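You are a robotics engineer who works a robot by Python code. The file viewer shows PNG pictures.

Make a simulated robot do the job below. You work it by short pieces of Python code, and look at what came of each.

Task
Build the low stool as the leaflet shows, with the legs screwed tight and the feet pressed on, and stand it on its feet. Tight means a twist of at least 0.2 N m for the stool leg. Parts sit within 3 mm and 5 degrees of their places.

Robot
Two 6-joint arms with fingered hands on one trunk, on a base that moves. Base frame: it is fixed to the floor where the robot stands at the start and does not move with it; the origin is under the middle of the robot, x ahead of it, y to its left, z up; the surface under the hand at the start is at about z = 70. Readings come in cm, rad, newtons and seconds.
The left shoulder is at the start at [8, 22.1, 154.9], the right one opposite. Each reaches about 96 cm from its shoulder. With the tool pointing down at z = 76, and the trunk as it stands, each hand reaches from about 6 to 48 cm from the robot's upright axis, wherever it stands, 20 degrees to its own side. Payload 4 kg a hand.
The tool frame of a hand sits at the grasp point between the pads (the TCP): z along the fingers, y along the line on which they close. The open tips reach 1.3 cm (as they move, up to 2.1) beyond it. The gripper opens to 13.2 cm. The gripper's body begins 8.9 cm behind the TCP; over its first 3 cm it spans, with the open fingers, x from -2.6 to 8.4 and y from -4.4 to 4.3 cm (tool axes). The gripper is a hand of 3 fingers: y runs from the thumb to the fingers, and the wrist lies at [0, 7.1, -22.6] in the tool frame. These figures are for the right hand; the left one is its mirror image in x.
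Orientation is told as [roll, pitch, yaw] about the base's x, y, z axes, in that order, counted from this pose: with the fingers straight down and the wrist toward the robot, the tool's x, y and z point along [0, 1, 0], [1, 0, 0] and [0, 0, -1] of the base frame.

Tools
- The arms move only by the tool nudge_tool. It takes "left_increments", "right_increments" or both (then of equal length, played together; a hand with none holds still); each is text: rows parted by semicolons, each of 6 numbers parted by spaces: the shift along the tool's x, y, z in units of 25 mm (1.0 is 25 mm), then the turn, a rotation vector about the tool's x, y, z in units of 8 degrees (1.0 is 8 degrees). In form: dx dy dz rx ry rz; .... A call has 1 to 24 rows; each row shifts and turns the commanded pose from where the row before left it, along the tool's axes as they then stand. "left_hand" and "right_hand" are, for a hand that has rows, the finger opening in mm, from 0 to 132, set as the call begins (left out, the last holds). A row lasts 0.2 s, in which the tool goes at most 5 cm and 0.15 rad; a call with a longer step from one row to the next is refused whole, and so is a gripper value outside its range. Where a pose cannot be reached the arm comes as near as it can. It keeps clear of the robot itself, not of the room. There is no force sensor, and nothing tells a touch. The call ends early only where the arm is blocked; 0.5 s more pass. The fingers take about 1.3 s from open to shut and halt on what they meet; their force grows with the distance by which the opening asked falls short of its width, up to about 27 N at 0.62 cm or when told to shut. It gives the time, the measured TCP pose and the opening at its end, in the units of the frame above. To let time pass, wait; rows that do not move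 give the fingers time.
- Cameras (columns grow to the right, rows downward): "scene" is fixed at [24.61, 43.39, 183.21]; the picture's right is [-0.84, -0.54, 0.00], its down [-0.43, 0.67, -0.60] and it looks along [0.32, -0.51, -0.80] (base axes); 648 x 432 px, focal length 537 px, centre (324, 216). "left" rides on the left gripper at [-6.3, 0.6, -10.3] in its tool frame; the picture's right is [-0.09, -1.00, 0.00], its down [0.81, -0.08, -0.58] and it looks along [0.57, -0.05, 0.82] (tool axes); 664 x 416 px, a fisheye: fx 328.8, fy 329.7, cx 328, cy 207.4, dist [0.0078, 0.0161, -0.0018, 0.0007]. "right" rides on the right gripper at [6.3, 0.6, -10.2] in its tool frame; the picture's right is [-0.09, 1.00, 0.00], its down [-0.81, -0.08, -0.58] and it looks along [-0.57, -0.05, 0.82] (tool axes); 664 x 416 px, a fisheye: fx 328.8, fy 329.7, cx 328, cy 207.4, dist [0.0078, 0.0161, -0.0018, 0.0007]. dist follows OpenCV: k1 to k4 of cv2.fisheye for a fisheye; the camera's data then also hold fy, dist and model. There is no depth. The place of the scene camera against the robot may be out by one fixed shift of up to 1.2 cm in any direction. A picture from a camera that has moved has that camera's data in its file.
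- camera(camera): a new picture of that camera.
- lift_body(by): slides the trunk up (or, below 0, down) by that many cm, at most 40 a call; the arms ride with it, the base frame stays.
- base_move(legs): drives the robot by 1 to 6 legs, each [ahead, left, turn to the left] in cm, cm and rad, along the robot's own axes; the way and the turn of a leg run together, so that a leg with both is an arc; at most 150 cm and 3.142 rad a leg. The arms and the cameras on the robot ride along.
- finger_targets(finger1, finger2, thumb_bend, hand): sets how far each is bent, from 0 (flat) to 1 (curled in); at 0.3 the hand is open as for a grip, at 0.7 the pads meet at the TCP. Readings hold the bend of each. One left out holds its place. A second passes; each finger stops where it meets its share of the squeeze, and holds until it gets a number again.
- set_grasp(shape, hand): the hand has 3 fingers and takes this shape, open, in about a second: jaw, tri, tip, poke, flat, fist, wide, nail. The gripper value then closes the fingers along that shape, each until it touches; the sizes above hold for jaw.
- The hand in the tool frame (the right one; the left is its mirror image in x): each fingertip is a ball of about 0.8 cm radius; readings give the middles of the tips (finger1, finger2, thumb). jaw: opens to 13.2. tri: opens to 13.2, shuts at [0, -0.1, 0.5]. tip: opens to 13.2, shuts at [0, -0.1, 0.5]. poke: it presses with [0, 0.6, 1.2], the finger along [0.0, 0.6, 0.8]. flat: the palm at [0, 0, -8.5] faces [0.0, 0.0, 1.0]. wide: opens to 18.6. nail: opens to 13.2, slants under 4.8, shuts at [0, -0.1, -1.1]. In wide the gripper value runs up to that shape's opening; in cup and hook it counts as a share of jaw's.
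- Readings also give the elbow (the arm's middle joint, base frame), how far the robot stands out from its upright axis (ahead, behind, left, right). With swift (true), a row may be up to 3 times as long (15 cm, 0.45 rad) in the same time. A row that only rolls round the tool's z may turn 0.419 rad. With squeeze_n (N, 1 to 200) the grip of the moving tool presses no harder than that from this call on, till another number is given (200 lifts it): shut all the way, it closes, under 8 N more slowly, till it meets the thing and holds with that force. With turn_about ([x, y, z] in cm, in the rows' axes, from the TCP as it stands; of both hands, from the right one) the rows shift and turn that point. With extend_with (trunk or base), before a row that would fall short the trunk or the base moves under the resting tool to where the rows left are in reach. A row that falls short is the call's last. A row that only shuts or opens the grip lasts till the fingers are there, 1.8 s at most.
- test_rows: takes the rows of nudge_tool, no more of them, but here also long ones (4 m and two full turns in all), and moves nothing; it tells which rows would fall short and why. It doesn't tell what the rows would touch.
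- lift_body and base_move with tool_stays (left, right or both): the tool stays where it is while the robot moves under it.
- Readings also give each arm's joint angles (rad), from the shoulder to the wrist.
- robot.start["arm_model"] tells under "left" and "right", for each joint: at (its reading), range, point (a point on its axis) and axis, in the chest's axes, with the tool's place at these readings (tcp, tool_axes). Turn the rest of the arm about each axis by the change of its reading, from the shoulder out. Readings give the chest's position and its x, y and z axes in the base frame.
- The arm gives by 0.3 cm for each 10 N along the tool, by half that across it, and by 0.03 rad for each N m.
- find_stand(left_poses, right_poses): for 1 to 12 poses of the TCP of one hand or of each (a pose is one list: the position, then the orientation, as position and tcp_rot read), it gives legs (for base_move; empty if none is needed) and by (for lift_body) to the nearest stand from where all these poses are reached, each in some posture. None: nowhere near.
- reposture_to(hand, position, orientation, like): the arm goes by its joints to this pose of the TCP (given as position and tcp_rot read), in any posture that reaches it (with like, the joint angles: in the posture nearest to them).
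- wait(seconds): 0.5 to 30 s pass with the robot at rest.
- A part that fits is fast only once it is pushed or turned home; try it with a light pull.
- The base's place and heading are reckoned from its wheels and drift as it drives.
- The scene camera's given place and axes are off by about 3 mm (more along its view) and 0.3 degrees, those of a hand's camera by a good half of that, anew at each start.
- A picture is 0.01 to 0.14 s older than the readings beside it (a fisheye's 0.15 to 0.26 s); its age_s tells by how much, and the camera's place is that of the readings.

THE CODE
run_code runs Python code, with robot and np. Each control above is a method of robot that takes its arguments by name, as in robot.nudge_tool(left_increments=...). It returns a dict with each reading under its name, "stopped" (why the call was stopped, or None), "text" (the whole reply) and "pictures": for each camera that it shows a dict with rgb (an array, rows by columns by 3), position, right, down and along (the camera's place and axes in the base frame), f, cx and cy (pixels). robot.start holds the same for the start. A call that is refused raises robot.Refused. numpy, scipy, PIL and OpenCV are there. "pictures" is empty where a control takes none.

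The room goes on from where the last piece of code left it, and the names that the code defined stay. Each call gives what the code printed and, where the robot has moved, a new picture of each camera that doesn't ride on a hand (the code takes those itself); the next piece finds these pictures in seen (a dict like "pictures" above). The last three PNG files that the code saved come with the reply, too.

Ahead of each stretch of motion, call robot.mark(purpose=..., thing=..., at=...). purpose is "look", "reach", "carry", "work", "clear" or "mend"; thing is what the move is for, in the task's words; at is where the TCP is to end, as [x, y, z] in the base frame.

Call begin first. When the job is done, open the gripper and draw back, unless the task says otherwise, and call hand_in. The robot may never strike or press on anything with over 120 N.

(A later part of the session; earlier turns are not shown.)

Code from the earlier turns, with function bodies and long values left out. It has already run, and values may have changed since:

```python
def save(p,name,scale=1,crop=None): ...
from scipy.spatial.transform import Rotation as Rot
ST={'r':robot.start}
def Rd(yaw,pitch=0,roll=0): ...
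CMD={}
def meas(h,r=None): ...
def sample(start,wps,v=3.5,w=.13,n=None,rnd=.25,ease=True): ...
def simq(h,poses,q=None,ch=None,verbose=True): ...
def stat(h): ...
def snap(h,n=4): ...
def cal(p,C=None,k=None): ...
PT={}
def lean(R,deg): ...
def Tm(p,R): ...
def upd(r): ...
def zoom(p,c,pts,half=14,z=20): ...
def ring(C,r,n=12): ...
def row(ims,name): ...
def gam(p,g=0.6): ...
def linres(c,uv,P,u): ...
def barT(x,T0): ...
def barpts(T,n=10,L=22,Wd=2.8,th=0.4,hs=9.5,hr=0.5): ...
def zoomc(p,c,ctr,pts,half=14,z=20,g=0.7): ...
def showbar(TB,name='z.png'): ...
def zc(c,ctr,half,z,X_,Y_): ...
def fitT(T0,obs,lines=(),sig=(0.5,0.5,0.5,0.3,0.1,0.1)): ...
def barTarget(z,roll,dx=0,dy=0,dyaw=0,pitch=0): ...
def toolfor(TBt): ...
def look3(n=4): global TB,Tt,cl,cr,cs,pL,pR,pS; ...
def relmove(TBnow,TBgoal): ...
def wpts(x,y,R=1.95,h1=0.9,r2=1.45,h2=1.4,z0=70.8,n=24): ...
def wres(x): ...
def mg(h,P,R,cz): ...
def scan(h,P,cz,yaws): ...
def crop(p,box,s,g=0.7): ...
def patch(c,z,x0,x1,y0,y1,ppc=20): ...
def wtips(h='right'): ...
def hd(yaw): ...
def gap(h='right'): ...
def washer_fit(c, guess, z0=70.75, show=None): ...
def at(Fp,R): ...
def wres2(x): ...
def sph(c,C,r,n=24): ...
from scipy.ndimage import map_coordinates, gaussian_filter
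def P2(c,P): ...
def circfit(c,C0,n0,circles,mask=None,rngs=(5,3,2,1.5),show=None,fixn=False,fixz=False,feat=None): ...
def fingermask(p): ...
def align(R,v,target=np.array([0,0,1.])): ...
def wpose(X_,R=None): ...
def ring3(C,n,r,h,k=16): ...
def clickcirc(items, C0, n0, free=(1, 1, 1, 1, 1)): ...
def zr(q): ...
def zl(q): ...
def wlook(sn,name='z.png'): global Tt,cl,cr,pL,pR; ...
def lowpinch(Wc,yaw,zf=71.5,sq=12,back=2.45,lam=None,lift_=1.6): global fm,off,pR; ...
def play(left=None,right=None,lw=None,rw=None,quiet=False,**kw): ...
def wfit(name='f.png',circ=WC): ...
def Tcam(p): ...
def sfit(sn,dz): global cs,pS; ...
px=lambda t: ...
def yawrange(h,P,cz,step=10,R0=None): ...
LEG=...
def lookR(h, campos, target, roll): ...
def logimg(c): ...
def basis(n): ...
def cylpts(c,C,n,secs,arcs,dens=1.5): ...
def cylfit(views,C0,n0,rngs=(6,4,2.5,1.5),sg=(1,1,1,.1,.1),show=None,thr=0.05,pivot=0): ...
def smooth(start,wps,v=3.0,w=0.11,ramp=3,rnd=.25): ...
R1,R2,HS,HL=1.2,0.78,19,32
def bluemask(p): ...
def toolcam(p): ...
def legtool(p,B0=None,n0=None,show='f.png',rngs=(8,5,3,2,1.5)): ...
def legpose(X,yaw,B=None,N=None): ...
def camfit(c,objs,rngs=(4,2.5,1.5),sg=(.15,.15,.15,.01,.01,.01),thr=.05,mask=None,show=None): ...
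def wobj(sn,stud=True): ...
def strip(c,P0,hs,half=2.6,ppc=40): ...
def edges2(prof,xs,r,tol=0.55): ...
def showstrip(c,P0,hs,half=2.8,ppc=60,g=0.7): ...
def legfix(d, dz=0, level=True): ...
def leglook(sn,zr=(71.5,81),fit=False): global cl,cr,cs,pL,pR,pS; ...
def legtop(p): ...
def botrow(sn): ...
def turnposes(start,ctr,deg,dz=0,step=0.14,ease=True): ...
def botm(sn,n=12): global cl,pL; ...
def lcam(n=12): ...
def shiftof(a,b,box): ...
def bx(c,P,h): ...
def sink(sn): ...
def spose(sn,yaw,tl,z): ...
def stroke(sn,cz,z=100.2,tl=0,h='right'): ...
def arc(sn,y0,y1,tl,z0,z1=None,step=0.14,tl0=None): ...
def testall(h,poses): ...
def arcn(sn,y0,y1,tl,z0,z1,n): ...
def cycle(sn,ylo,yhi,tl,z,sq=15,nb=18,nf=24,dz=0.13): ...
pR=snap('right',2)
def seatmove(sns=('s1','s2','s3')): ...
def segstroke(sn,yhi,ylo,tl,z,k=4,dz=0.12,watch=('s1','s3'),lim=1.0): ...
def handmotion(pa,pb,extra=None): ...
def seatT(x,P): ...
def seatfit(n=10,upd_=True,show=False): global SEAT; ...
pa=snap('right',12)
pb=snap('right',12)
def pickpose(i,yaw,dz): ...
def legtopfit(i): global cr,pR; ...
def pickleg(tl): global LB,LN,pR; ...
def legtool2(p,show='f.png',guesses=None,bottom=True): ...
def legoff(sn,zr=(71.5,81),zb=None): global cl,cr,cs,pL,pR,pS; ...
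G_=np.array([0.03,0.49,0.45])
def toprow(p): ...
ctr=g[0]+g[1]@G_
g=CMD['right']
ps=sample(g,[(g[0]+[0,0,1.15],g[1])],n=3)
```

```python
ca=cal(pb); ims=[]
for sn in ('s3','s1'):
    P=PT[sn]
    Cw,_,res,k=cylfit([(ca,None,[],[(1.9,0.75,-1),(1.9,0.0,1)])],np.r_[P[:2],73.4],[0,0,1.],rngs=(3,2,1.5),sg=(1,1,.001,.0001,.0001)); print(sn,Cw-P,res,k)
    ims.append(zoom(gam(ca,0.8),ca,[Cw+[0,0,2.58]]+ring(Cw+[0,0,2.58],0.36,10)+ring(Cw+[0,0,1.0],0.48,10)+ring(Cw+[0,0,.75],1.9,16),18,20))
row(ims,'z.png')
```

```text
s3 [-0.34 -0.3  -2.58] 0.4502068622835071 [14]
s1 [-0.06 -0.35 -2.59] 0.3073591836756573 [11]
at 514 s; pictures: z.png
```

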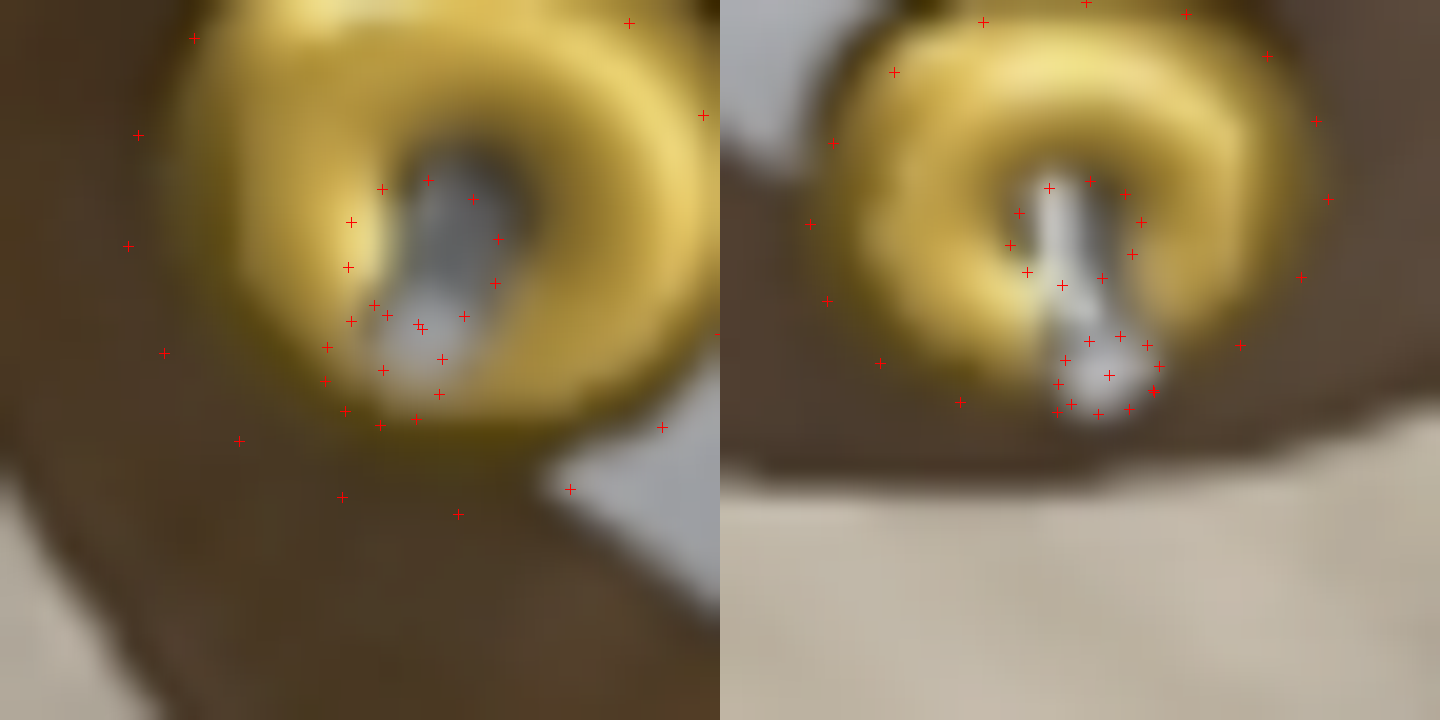

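```python
g=CMD['right']; LB=np.array([-0.44,-0.98,25.84]); G_=np.array([0.09,0.43,0.45]); LN=(G_-LB)/np.linalg.norm(G_-LB)
ps=sample(g,[(g[0]+[-0.38,0.25,0],g[1])],n=2); play(right=ps+[ps[-1]]*3)
d=legoff('s3'); print(np.degrees(meas('right')[1]@LN))
```

```text
right t=515.3 [ 46.89   2.82 102.16] [  0.86  -3.72 -21.49] w 0.69 | meas-cmd [-0.03 -0.14  0.2 ] [0.2  0.36 0.56] chest [20.03, -24.13, 158.19]
right cam: leg - washer [-0.4   0.1   0.33] score 0.64 washer-PT [ 0.24 -0.12]
left: leg lateral [0.14 0.15] lat [-0.93 -0.37  0.  ] right cam says 0.34
[-0.39  0.51 57.29]
at 515 s; pictures: scene, z.png
```

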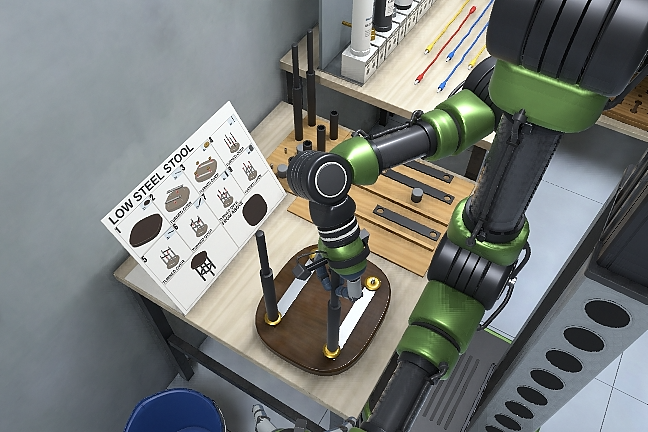

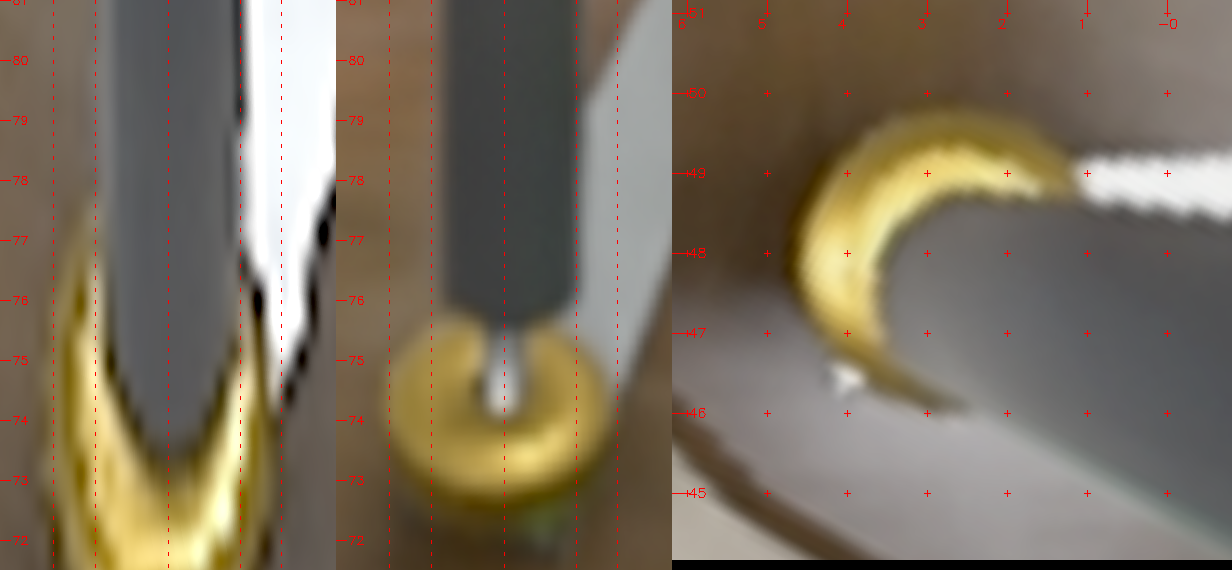

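```python
g=CMD['right']
ps=sample(g,[(g[0]+[0.2,-0.19,0],g[1])],n=2); play(right=ps+[ps[-1]]*3)
d=legoff('s3')
```

```text
right t=516.4 [ 47.25   2.57 102.11] [  0.86  -3.72 -21.49] w 0.69 | meas-cmd [ 0.13 -0.2   0.15] [0.2  0.36 0.56] chest [20.04, -24.13, 158.19]
right cam: leg - washer [-0.06 -0.3   0.37] score 0.66 washer-PT [ 0.14 -0.29]
left: leg lateral [0.05 0.05] lat [-0.93 -0.37  0.  ] right cam says 0.17
at 516 s; pictures: scene, z.png
```

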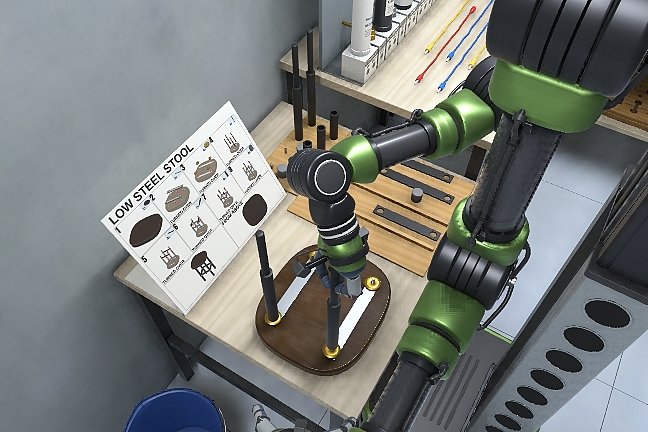

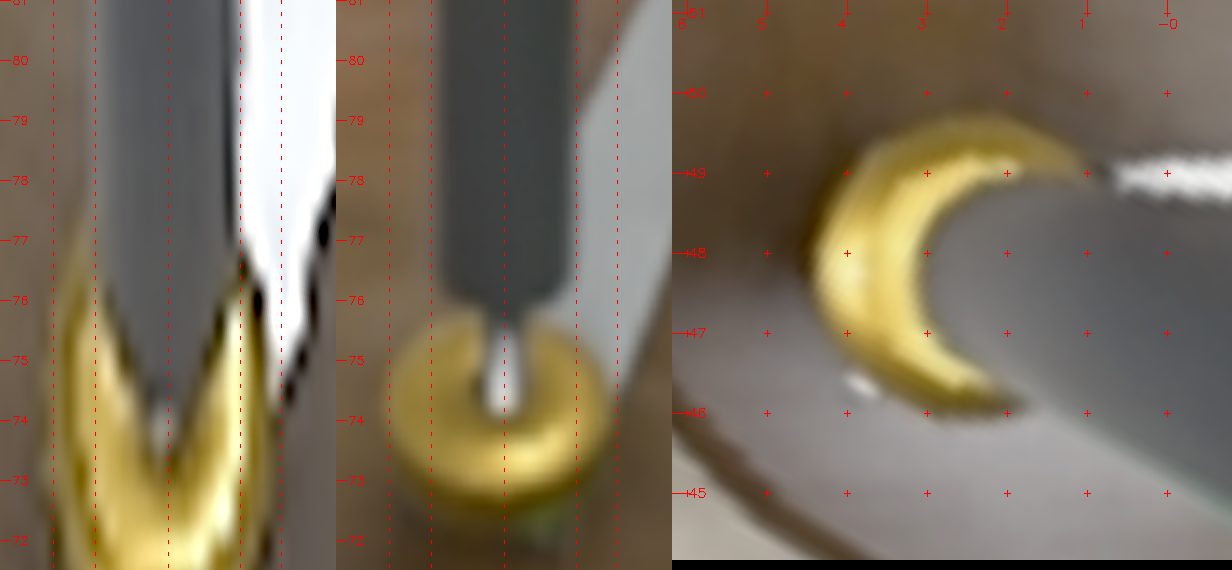

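```python
for i in range(2):
    upd(robot.wait(seconds=0.6)); stat('right'); d=legoff('s3')
```

```text
right t=517.0 [ 47.26   2.57 102.12] [  0.86  -3.72 -21.49] w 0.69 | meas-cmd [ 0.14 -0.2   0.16] [0.2  0.36 0.56] chest [20.04, -24.14, 158.19]
right cam: leg - washer [-0.08 -0.28  0.37] score 0.66 washer-PT [ 0.2  -0.31]
left: leg lateral [-0.01  0.01] lat [-0.93 -0.37  0.  ] right cam says 0.18
right t=517.6 [ 47.25   2.57 102.12] [  0.86  -3.72 -21.49] w 0.69 | meas-cmd [ 0.13 -0.2   0.16] [0.2  0.36 0.56] chest [20.04, -24.14, 158.19]
right cam: leg - washer [-0.08 -0.28  0.37] score 0.66 washer-PT [ 0.19 -0.31]
left: leg lateral [-0.01  0.01] lat [-0.93 -0.37  0.  ] right cam says 0.18
at 518 s; pictures: scene, z.png
```

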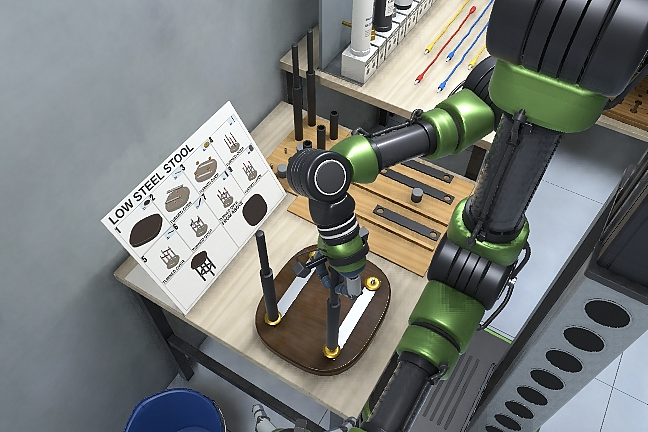

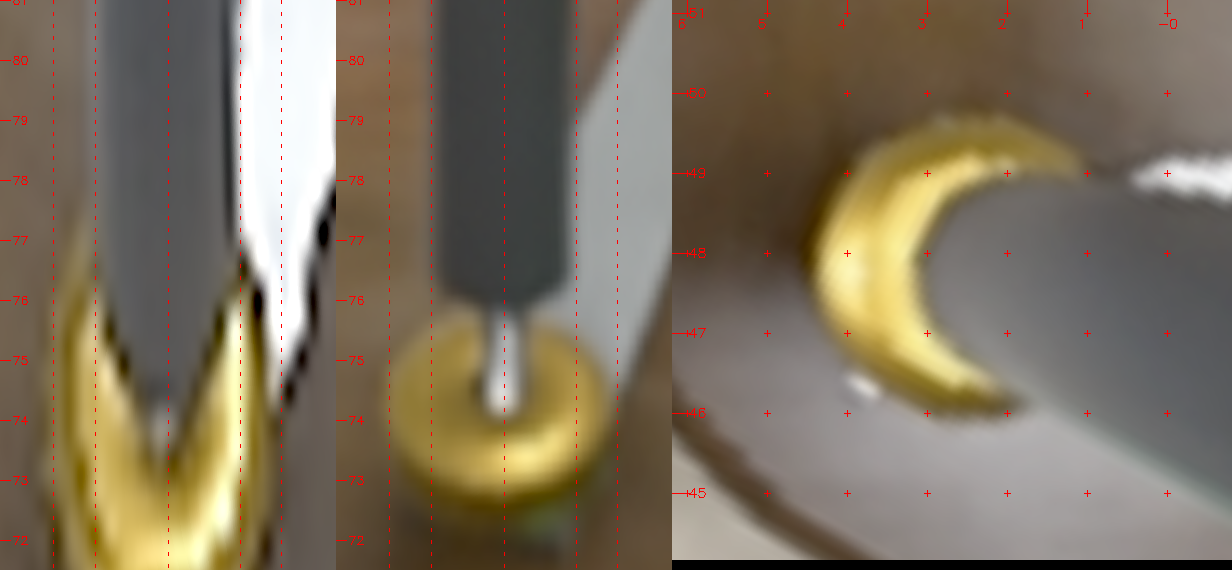

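```python
g=CMD['right']
ps=sample(g,[(g[0]+[-0.03,0.11,-0.2],g[1])],n=2); play(right=ps+[ps[-1]]*3)
d=legoff('s3')
```

```text
right t=518.7 [ 47.18   2.68 101.87] [  0.86  -3.72 -21.49] w 0.69 | meas-cmd [ 0.09 -0.2   0.11] [0.2  0.36 0.56] chest [20.04, -24.13, 158.19]
right cam: leg - washer [-0.06 -0.18  0.18] score 0.62 washer-PT [ 0.1  -0.24]
left: leg lateral [0.01 0.02] lat [-0.93 -0.37  0.  ] right cam says 0.12
at 519 s; pictures: scene, z.png
```

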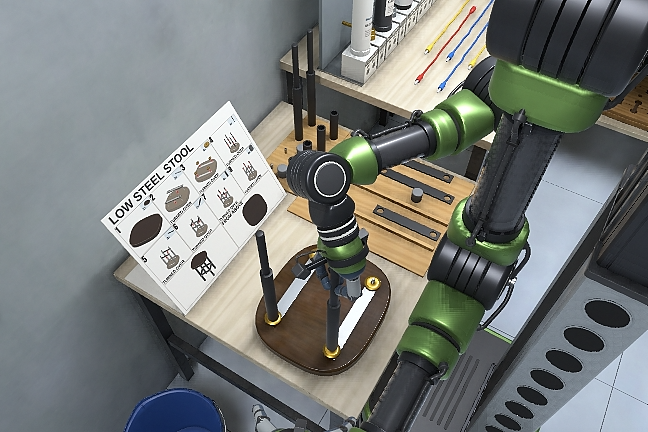

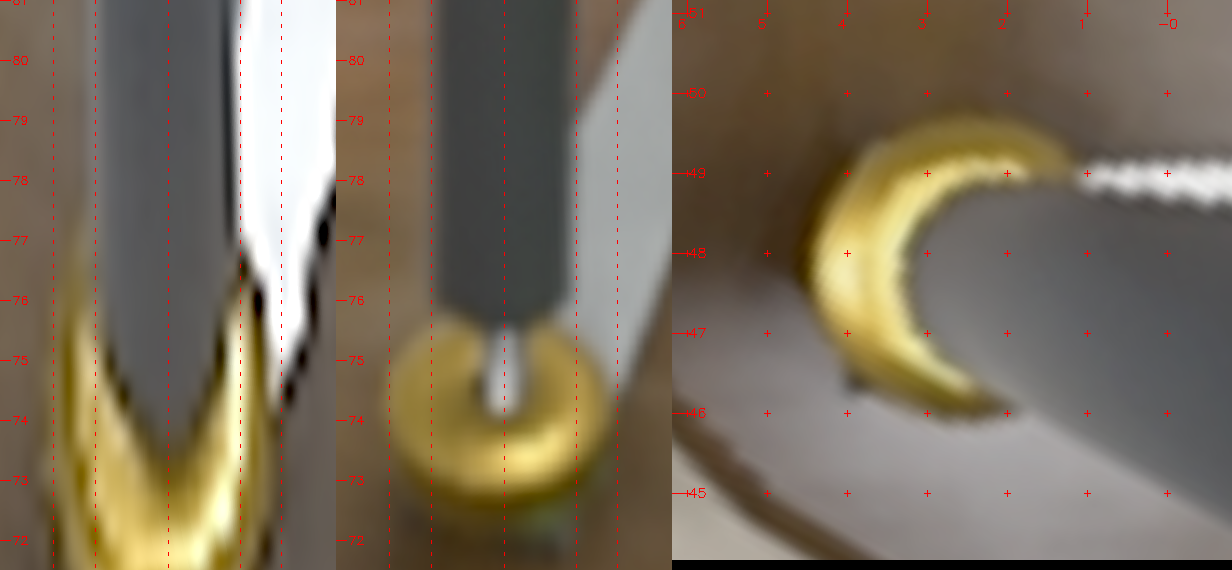

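```python
g=CMD['right']
ps=[(g[0]+[-0.02,0.10,-0.05],g[1])]; ps+=sample(ps[-1],[(g[0]+[-0.02,0.10,-0.62],g[1])],n=4); play(right=ps+[ps[-1]]*2)
d=legoff('s3')
```

```text
right t=520.6 [ 47.12   2.85 101.26] [  0.86  -3.72 -21.49] w 0.68 | meas-cmd [ 0.05 -0.13  0.12] [0.2  0.36 0.56] chest [20.04, -24.14, 158.19]
right cam: leg - washer [-0.2  -0.08 -0.5 ] score 0.63 washer-PT [ 0.05 -0.24]
left: leg lateral [0.02 0.02] lat [-0.93 -0.37  0.  ] right cam says 0.22
at 521 s; pictures: scene, z.png
```

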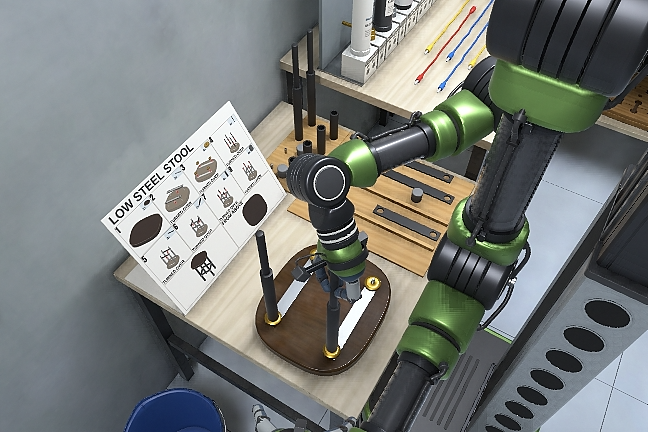

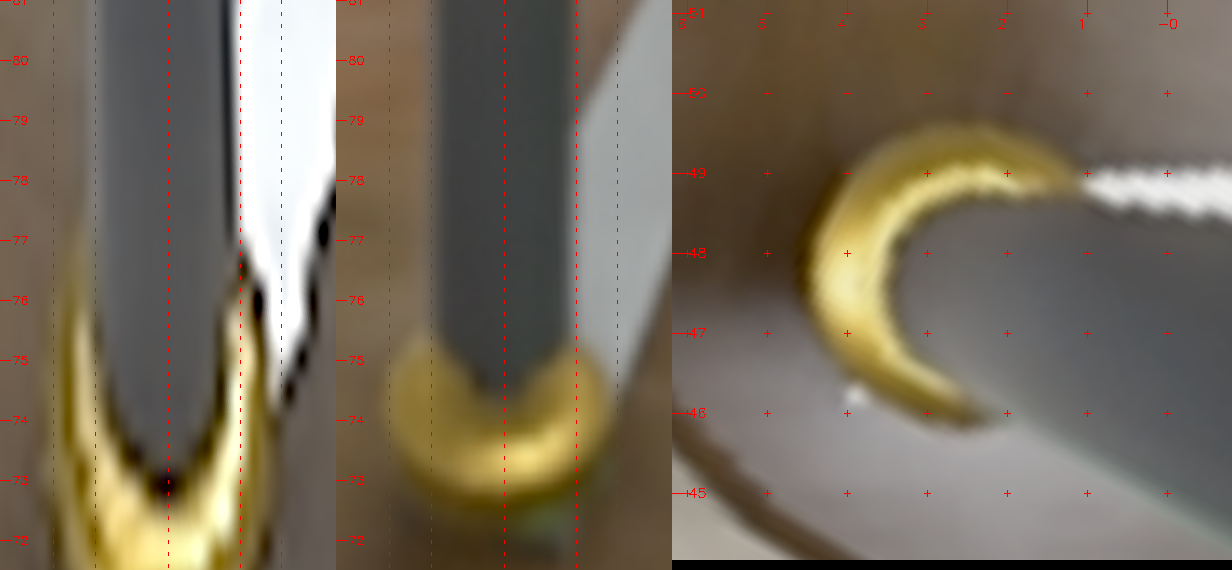

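```python
g=CMD['right']; robot.mark(purpose='work',thing='stool leg',at=list(map(float,g[0]+[0,0,-0.7])))
ps=sample(g,[(g[0]+[0,0,-0.75],g[1])],n=3); play(right=ps+[ps[-1]])
REF=lcam(16); g=CMD['right']; ctr=g[0]+g[1]@G_; print(ctr-PT['s3'])
play(right=turnposes(g,ctr,-78,dz=0.0)); sink('s3'); print(ST['r']['right_fingertips'])
d=legoff('s3')
for tl_ in (12,15,18): print(tl_,stroke('s3',158.3,tl=tl_))
ps=[spose('s3',y,15,100.2) for y in (-100,-70,-40,-10,10,22)]; testall('right',ps)
```

```text
right t=521.5 [ 47.22   2.83 100.75] [  0.86  -3.78 -21.49] w 0.69 | meas-cmd [ 0.15 -0.15  0.36] [0.18 0.31 0.56] chest [20.01, -24.2, 158.27]
[-0.13  0.2  23.99]
right t=524.3 [ 47.52   3.12 100.81] [  0.86  -4.01 -99.69] w 0.67 | meas-cmd [-0.   -0.25  0.42] [ 0.11 -0.07  0.35] chest [20.02, -24.38, 158.36]
shoulder lateral -0.004 height 0.030 ref drift px [ 0.16 -0.19]
[[1.2, 1.12, 0.39], [-1.21, 0.65, 0.38], [0.01, -0.92, 0.32]]
right cam: leg - washer [-0.32 -0.02 -1.07] score 0.22 washer-PT [-0.04  0.  ]
left: leg lateral [0.06 0.04] lat [-0.93 -0.37  0.  ] right cam says 0.3
12 [(-160, -124), (-100, 20), (112, 236)]
15 [(-160, -124), (-100, 28), (108, 236)]
18 [(-160, -124), (-100, 32), (104, 236)]
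every row is in reach
at 524 s; pictures: scene, z.png
```

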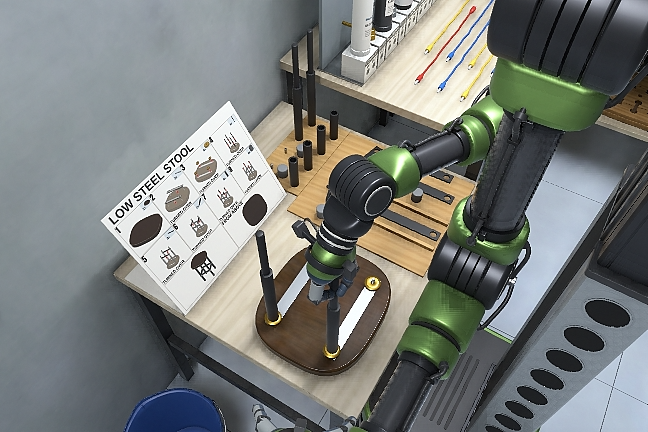

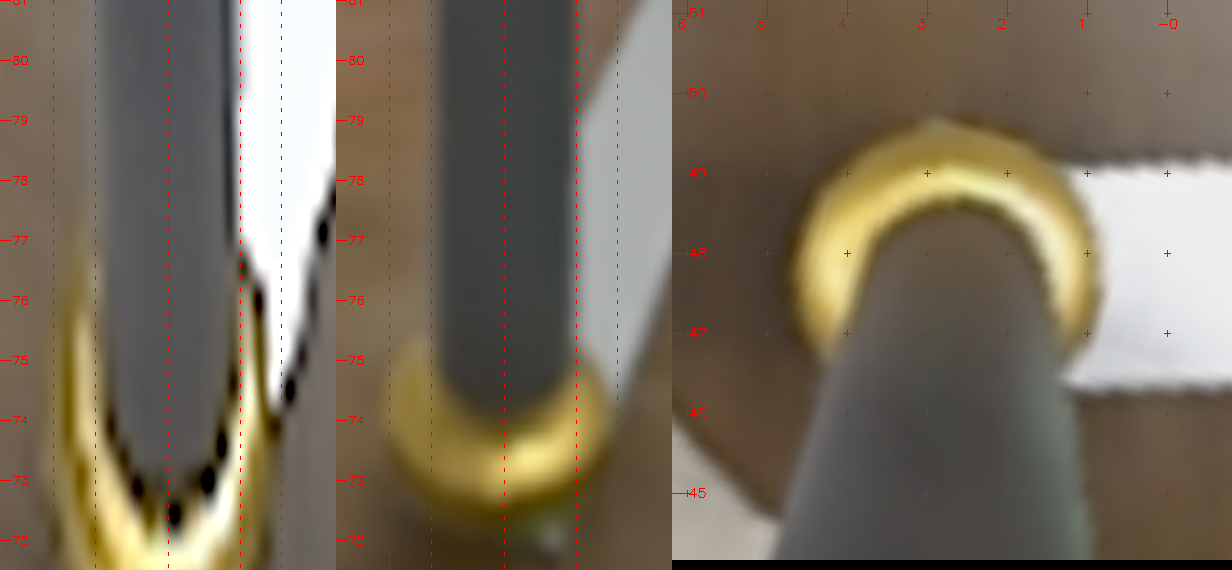

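```python
TURN={'s3':78}
def cyc(sn,ylo,yhi,tl,z=100.2,sq=15,ystart=None,tl0=None,yend=None,quiet=False):
    y0=ylo if ystart is None else ystart; yend=ylo if yend is None else yend
    nb=int(np.ceil(np.radians(abs(yhi-y0))/0.36))+2
    bk=arcn(sn,y0,yhi,tl,z,z,nb) if tl0 is None else arc(sn,y0,yhi,tl,z,step=0.3,tl0=tl0)
    play(right=[CMD['right']]+bk,rw=28,swift=True,quiet=True)
    if not ST['ok']: return False
    nf=int(np.ceil(np.radians(yhi-yend)/0.28))+2
    play(right=[CMD['right']]*3+arcn(sn,yhi,yend,tl,z,z-0.08,nf),rw=0,squeeze_n=sq,swift=True,quiet=True)
    TURN[sn]+=yhi-yend; t=np.array(ST['r']['right_fingertips']); p,R=meas('right'); e=np.degrees(Rot.from_matrix(R@CMD['right'][1].T).as_rotvec())
    print('turned',TURN[sn],'t %.0f'%ST['r']['clock'],'f1-f2 %.2f'%(t[0,1]-t[1,1]),'give %.2f'%e[2],np.round(p-CMD['right'][0],2),end=' '); sink(sn)
    return ST['ok'] and (t[0,1]-t[1,1])>-0.9
play(right=[(CMD['right'][0]+[0,0,0.25],CMD['right'][1])],rw=28,quiet=True)
ok=cyc('s3',-98,24,15,ystart=-100,tl0=4)
for i in range(4):
    if not ok: break
    ok=cyc('s3',-98,24,15)
seatfit(upd_=False); pR=snap('right',2); save(pR,'r.png',2)
```

```text
turned 200 t 532 f1-f2 1.37 give 0.14 [-0.07  0.11  0.22] shoulder lateral -0.053 height -0.028 ref drift px [0.38 0.03]
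turned 322 t 539 f1-f2 1.38 give 0.31 [-0.25  0.1   0.13] shoulder lateral -0.056 height 0.003 ref drift px [ 0.29 -0.01]
turned 444 t 547 f1-f2 1.14 give 0.14 [-0.18 -0.04  0.08] shoulder lateral -0.060 height 0.001 ref drift px [ 0.34 -0.  ]
turned 566 t 554 f1-f2 1.30 give 0.31 [-0.09  0.1   0.29] shoulder lateral -0.102 height -0.022 ref drift px [ 0.55 -0.  ]
turned 688 t 562 f1-f2 1.40 give 0.26 [-0.1   0.03  0.23] shoulder lateral -0.096 height -0.030 ref drift px [0.63 0.02]
seat dx 0.34 dy 0.02 rot -1.29 deg; res 13.3
at 562 s; pictures: scene, r.png
```

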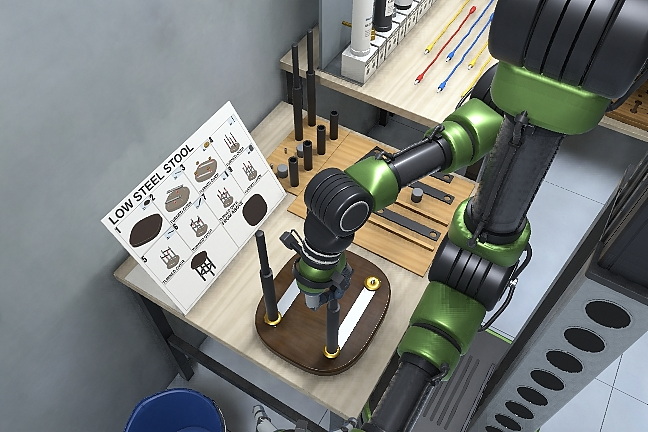

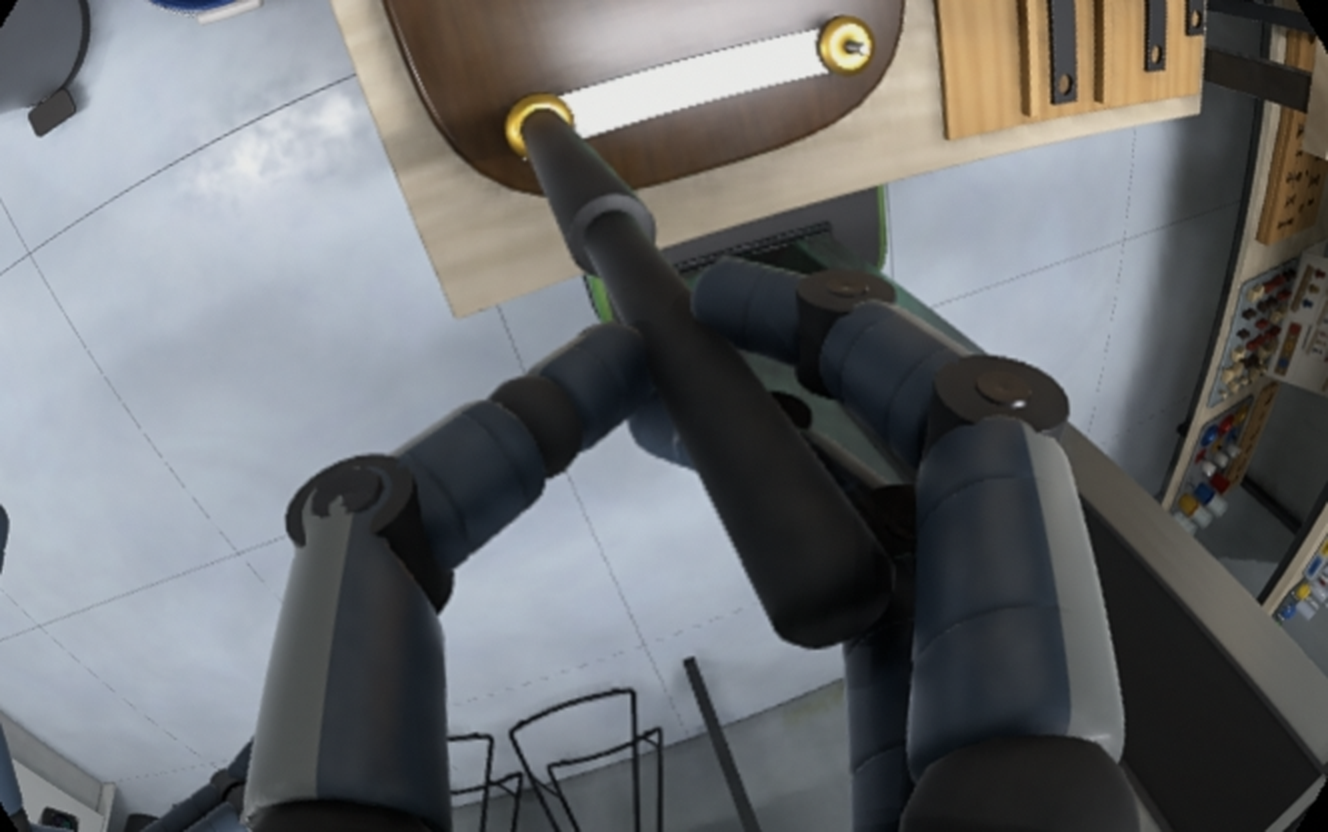

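```python
c=lcam(16)
row([showstrip(REF,PT['s3'],(71.5,78),ppc=70),showstrip(c,PT['s3'],(71.5,78),ppc=70),showstrip(REF,PT['s3'],(90.5,97),ppc=70),showstrip(c,PT['s3'],(90.5,97),ppc=70)],'z.png')
print(ST['r']['right_fingertips']); pR=snap('right',5)
Tc=Tm(*CMD['right']); B0=(np.linalg.inv(Tc)@np.r_[PT['s3'][:2],74.7,1])[:3]; n0=Tc[:3,:3].T@[0,0,1.]
C,n,res,k=cylfit([(toolcam(pR),bluemask(pR),[(R1,4,HS-.5),(R2,HS+1.5,24),(R2,28,31)],[(R1,HS,1),(R2,HL,-1)])],B0,n0,rngs=(12,8,4,2,1.5),pivot=26,sg=(.5,.5,.2,.004,.004),show='f.png')
print('pads',C+n*((0.45-C[2])/n[2]),'world(cmd)',(Tc@np.r_[C+26*n,1])[:3]-PT['s3'],res,k)
```

```text
[[1.13, 1.59, 0.51], [-1.17, 0.19, 0.18], [0.03, -0.84, 0.37]]
pads [0.14 0.68 0.45] world(cmd) [ 0.07 -0.13 24.43] 0.24231173035921036 [58]
at 562 s; pictures: z.png, f.png
```

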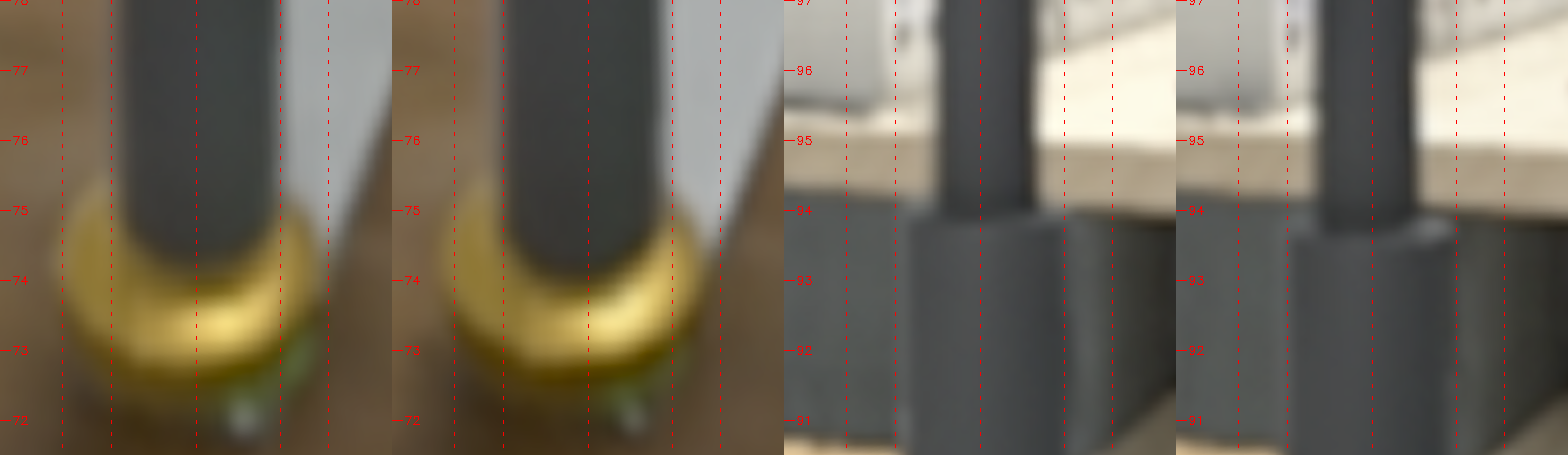

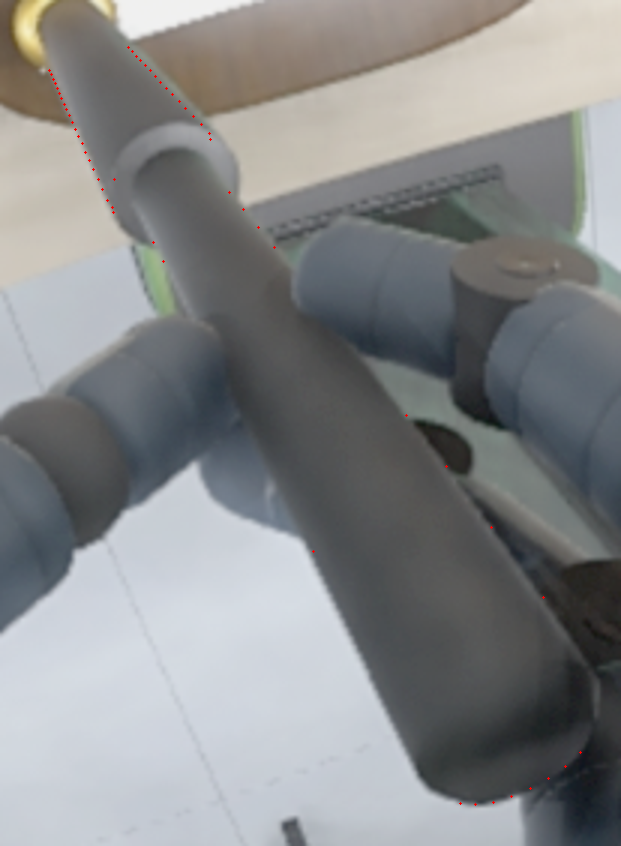

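```python
def shoulder(c,sn):
    im,xs,zs,_=strip(c,PT[sn],(92.7,94.8),half=1.5,ppc=50); g_=im.mean(2)
    cx=0.05; p2=g_[:,np.abs(xs-cx)<0.4].mean(1); d=np.gradient(gaussian_filter(p2,3)); w=np.clip(d-0.5*d.max(),0,None); return float(zs@w/w.sum())
def sink(sn):
    c=lcam(4); print('shoulder %.2f'%(shoulder(c,sn)-shoulder(REF,sn)))
sink('s3'); GP=np.array([0.2,0.6,0.45])
for i in range(6):
    ok=cyc('s3',-98,24,15); t=np.array(ST['r']['right_fingertips']); GP[0]=np.clip(GP[0]+0.08*(t[0,1]-t[1,1]),-0.2,0.4)
    if not ok: break
seatfit(upd_=False); print(GP)
```

```text
shoulder -0.15
turned 810 t 569 f1-f2 1.47 give 0.49 [0.03 0.03 0.25] shoulder -0.15
turned 932 t 577 f1-f2 1.71 give 0.54 [0.06 0.02 0.27] shoulder -0.16
turned 1054 t 584 f1-f2 1.65 give 0.14 [ 0.04 -0.08  0.27] shoulder -0.30
turned 1176 t 592 f1-f2 1.67 give 0.54 [-0.03 -0.04  0.29] shoulder -0.34
turned 1298 t 600 f1-f2 1.86 give 0.35 [0.02 0.03 0.33] shoulder -0.33
turned 1420 t 608 f1-f2 1.70 give 0.31 [-0.21  0.05  0.32] shoulder -0.31
seat dx 0.37 dy 0.02 rot -1.36 deg; res 13.2
[0.4  0.6  0.45]
at 609 s; pictures: scene
```

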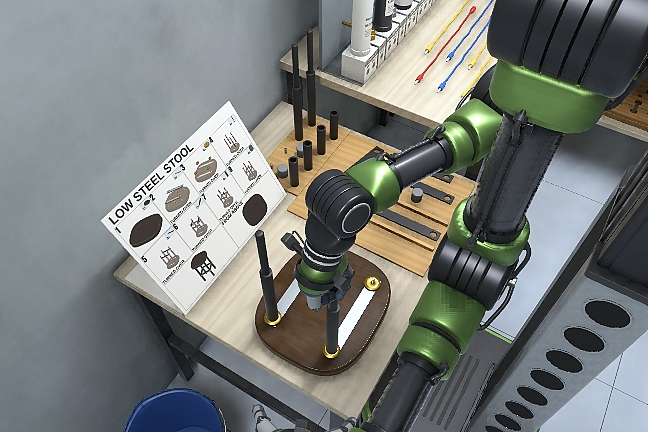

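```python
GP=np.array([-0.15,0.6,0.45])
ok=cyc('s3',-98,24,15); seatfit(upd_=False); print(ST['r']['right_fingertips'])
c=lcam(16)
row([showstrip(REF,PT['s3'],(71.5,78),ppc=70),showstrip(c,PT['s3'],(71.5,78),ppc=70),showstrip(REF,PT['s3'],(90.5,97),ppc=70),showstrip(c,PT['s3'],(90.5,97),ppc=70)],'z.png')
```

```text
turned 1542 t 616 f1-f2 -0.38 give 0.32 [-0.02 -0.17  0.21] shoulder -0.58
seat dx 0.37 dy 0.02 rot -1.41 deg; res 13.1
[[1.15, 0.91, 0.49], [-1.2, 1.29, 0.57], [0.04, -0.83, 0.31]]
at 616 s; pictures: scene, z.png
```

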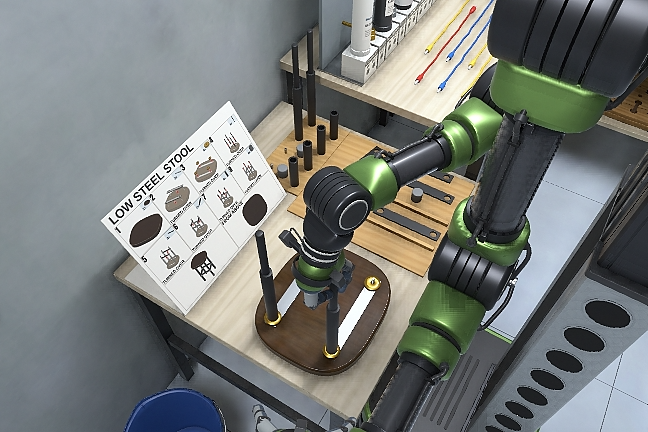

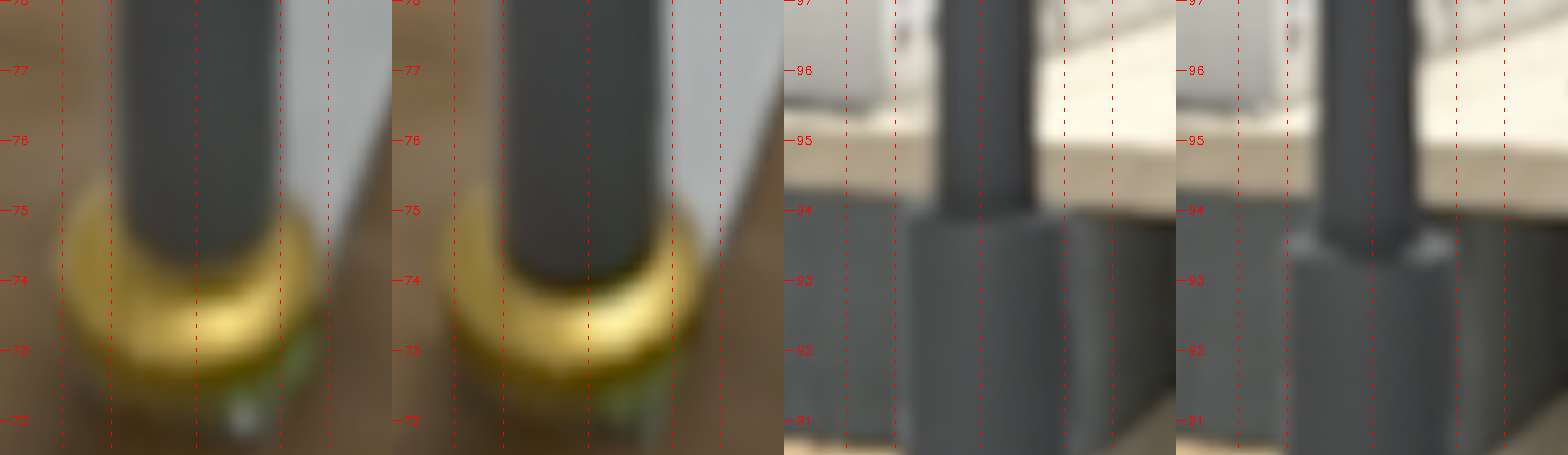

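```python
def give():
    p,R=meas('right'); return np.degrees(Rot.from_matrix(R@CMD['right'][1].T).as_rotvec())[2]
def tighten(sn,ylo,yhi,tl,ystart=None,z=100.2,step=30.5):
    global pa
    y0=ylo if ystart is None else ystart; nb=int(np.ceil(np.radians(abs(yhi-y0))/0.36))+2
    play(right=[CMD['right']]+arcn(sn,y0,yhi,tl,z,z,nb),rw=28,swift=True,quiet=True)
    play(right=[CMD['right']],rw=0,squeeze_n=200,quiet=True); print('grip',ST['r']['right_fingertips'],'give %.2f'%give()); s0=seatfit(4,upd_=False); y=yhi
    while y>ylo+1:
        y1=max(ylo,y-step); ps=arcn(sn,y,y1,tl,z,z,5); play(right=ps+[ps[-1]],quiet=True); TURN[sn]+=y-y1; y=y1
        t=np.array(ST['r']['right_fingertips']); print('yaw',y,'turned',TURN[sn],'give %.2f'%give(),'f1-f2 %.2f'%(t[0,1]-t[1,1]),end=' '); s=seatfit(4,upd_=False)
        if give()>0.72 or abs(s[2]-s0[2])>0.012 or np.hypot(*(s-s0)[:2])>0.25: pa=snap('right',10); return y,True
    return y,False
GP=np.array([-0.1,0.55,0.45])
yy,done=tighten('s3',-98,24,15); print(yy,done)
```

```text
grip [[1.18, 1.68, 0.45], [-1.21, 0.28, 0.25], [-0.01, -0.63, 0.29]] give 0.38
seat dx 0.37 dy 0.01 rot -1.61 deg; res 12.3
yaw -6.5 turned 1572.5 give 1.01 f1-f2 1.32 seat dx 0.36 dy 0.01 rot -1.66 deg; res 13.1
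-6.5 True
at 623 s; pictures: scene
```

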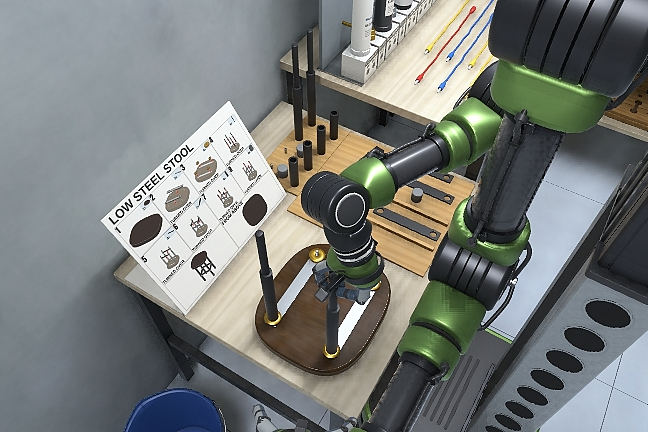

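```python
def finish(sn,y,tl,more=18,z=100.2):
    global pa,pb
    if more:
        ps=arcn(sn,y,y-more,tl,z,z,4); play(right=ps+[ps[-1]]*2,quiet=True); t=np.array(ST['r']['right_fingertips']); print('give %.2f'%give(),'f1-f2 %.2f'%(t[0,1]-t[1,1]))
    pa=snap('right',10); robot.mark(purpose='clear',thing='stool leg',at=list(map(float,np.r_[PT[sn][:2],110])))
    play(right=[CMD['right']]*3,rw=40,quiet=True); pb=snap('right',10); print('give %.2f'%give()); handmotion(pa,pb); seatfit()
finish('s3',yy,15)
g=CMD['right']; yw=-135
ps=smooth(g,[spose('s3',-40,15,106),spose('s3',-55,13,109.5),(np.array([62,-17,110]),lean(Rd(-85),6)),(np.array([80,-38,109]),Rd(-120)),pickpose(2,yw,5),pickpose(2,yw,2.8)],v=4.2,w=0.135,ramp=2)
simq('right',ps); print(len(ps)); testall('right',ps[:24]); print(LEG[2],pickpose(2,yw,-6)); simq('right',ps+[pickpose(2,yw,-6)])
```

```text
give 1.11 f1-f2 1.29
give 0.58
hand moved [ 0.33 -0.2  -0.  ] turned deg [-0.04 -0.31 -0.39] n 238 res 0.22 -> twist 0.23 N m
seat dx 0.36 dy 0.02 rot -1.63 deg; res 14.4
right 23 rows; err 0.00 margin (0.342, 'row', 8, 'joint', 4) max dq 0.16 q [ 0.12  0.63  0.99  0.58 -1.2   2.13]
23
every row is in reach
[ 91.15 -49.05 102.75] (array([ 91.54, -48.66,  96.75]), array([[ 0.71, -0.71,  0.  ],
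       [-0.71, -0.71,  0.  ],
       [ 0.  ,  0.  , -1.  ]]))
right 24 rows; err 0.00 margin (0.342, 'row', 8, 'joint', 4) max dq 0.46 q [ 0.12  0.73  0.53  0.69 -0.92  1.9 ]
at 626 s; pictures: scene
```

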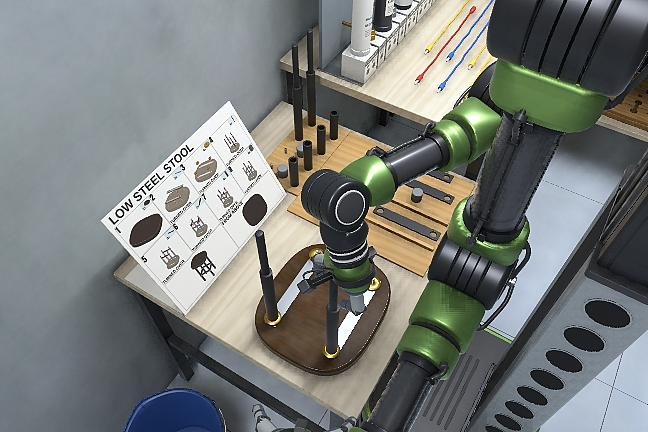

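```python
def rodintool(sn,show='f.png'):
    global pR
    pR=snap('right',5); Tc=Tm(*CMD['right']); B0=(np.linalg.inv(Tc)@np.r_[PT[sn][:2],74.4,1])[:3]; n0=Tc[:3,:3].T@[0,0,1.]; best=None
    for dz in (-0.4,0,0.4):
        C,n,res,k=cylfit([(toolcam(pR),bluemask(pR),[(R1,4,HS-.5),(R2,HS+1.5,31.3)],[(R1,HS,1),(R2,HL,-1)])],B0+dz*n0,n0,rngs=(12,8,4,2,1.5),pivot=26,sg=(.5,.5,.5,.003,.003))
        if best is None or k[0]/(.5+res)>best[0]: best=(k[0]/(.5+res),C,n)
    C,n,res,k=cylfit([(toolcam(pR),bluemask(pR),[(R1,4,HS-.5),(R2,HS+1.5,31.3)],[(R1,HS,1),(R2,HL,-1)])],best[1],best[2],rngs=(2,1.5),pivot=26,sg=(.5,.5,.5,.003,.003),show=show)
    G=C+n*((0.45-C[2])/n[2]); print('rod at pads',G,'top',C+32*n,res,k); return G
G=rodintool('s3')
```

```text
rod at pads [0.14 0.37 0.45] top [ 0.08  2.17 -6.23] 0.28622959404619497 [77]
at 626 s; pictures: f.png
```

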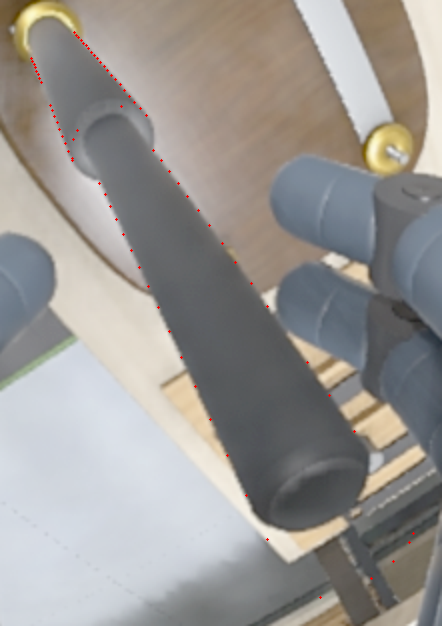

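```python
def rodintool(sn,show='f.png'):
    global pR
    pR=snap('right',5); Tc=Tm(*meas('right')); n0=Tc[:3,:3].T@[0,0,1.]; B0=(np.linalg.inv(Tc)@np.r_[PT[sn][:2],74.4,1])[:3]; best=None; tc=toolcam(pR); mk=bluemask(pR)
    V=([(R1,4,HS-.5),(R2,HS+1.5,31.3)],[(R1,HS,1),(R2,HL-0.1,-1)])
    for dx in (-0.3,-0.15,0,0.15,0.3):
      for dz in (-0.2,0,0.2):
        C,n,res,k=cylfit([(tc,mk)+V],B0+dz*n0+[dx,0,0],n0,rngs=(5,3,1.5),pivot=26,sg=(.2,.3,.1,.003,.003),thr=0.03)
        if best is None or k[0]/(.5+res)>best[0]: best=(k[0]/(.5+res),C,n)
    C,n,res,k=cylfit([(tc,mk)+V],best[1],best[2],rngs=(2,1.5),pivot=26,sg=(.2,.3,.1,.003,.003),show=show,thr=0.03)
    G=C+n*((0.45-C[2])/n[2]); print('rod at pads',G,'top',C+32*n,'expected top',B0+32*n0,res,k); return G
G=rodintool('s3')
```

```text
rod at pads [0.13 0.38 0.45] top [ 0.08  1.93 -5.33] expected top [ 0.12  2.01 -5.29] 0.24354371878687184 [82]
at 626 s; pictures: f.png
```

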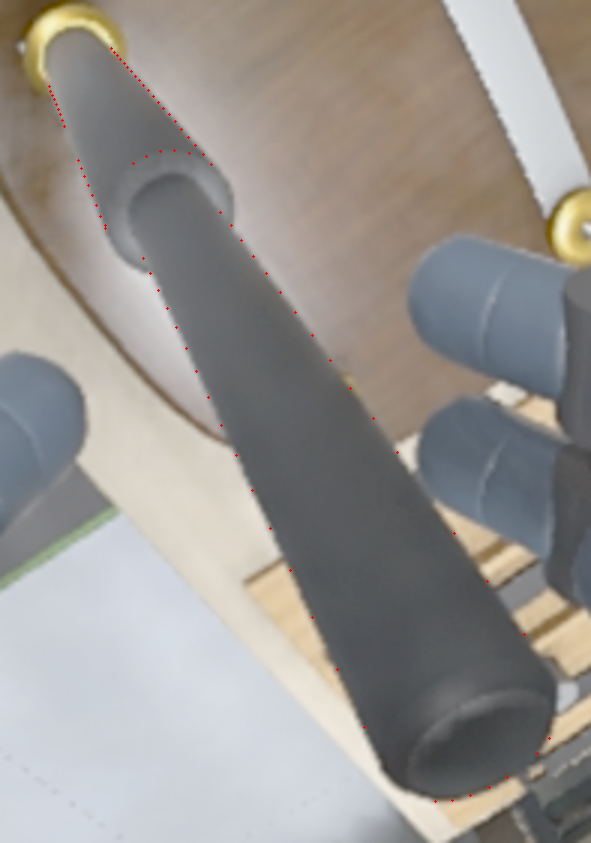

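```python
def retwist(sn,G,deg=25,xc=0.03,yc=0.5):
    global pa,pb
    g=CMD['right']; d=g[1]@np.array([G[0]-xc,G[1]-yc,0]); d[2]=0; t=(g[0]+d,g[1])
    robot.mark(purpose='work',thing='stool leg',at=list(map(float,t[0])))
    play(right=[t,t],quiet=True)
    play(right=[t],rw=0,squeeze_n=200,quiet=True); print('grip',ST['r']['right_fingertips'],'give %.2f'%give())
    ctr=t[0]+t[1]@np.array([xc,yc,0.45]); ps=turnposes(t,ctr,-deg,step=0.11); play(right=ps+[ps[-1]]*2,quiet=True); print('twisted',ST['r']['right_fingertips'],'give %.2f'%give())
    finish(sn,0,0,more=0)
retwist('s3',G)
```

```text
grip [[1.22, 1.28, 0.47], [-1.2, 1.05, 0.52], [0.05, -0.85, 0.26]] give 0.69
twisted [[1.2, 1.19, 0.51], [-1.23, 0.94, 0.47], [0.0, -0.81, 0.23]] give 0.85
give 0.65
hand moved [-0.    0.1   0.14] turned deg [-0.05  0.   -0.55] n 272 res 0.09 -> twist 0.32 N m
seat dx 0.37 dy 0.02 rot -1.40 deg; res 12.4
at 632 s; pictures: scene
```

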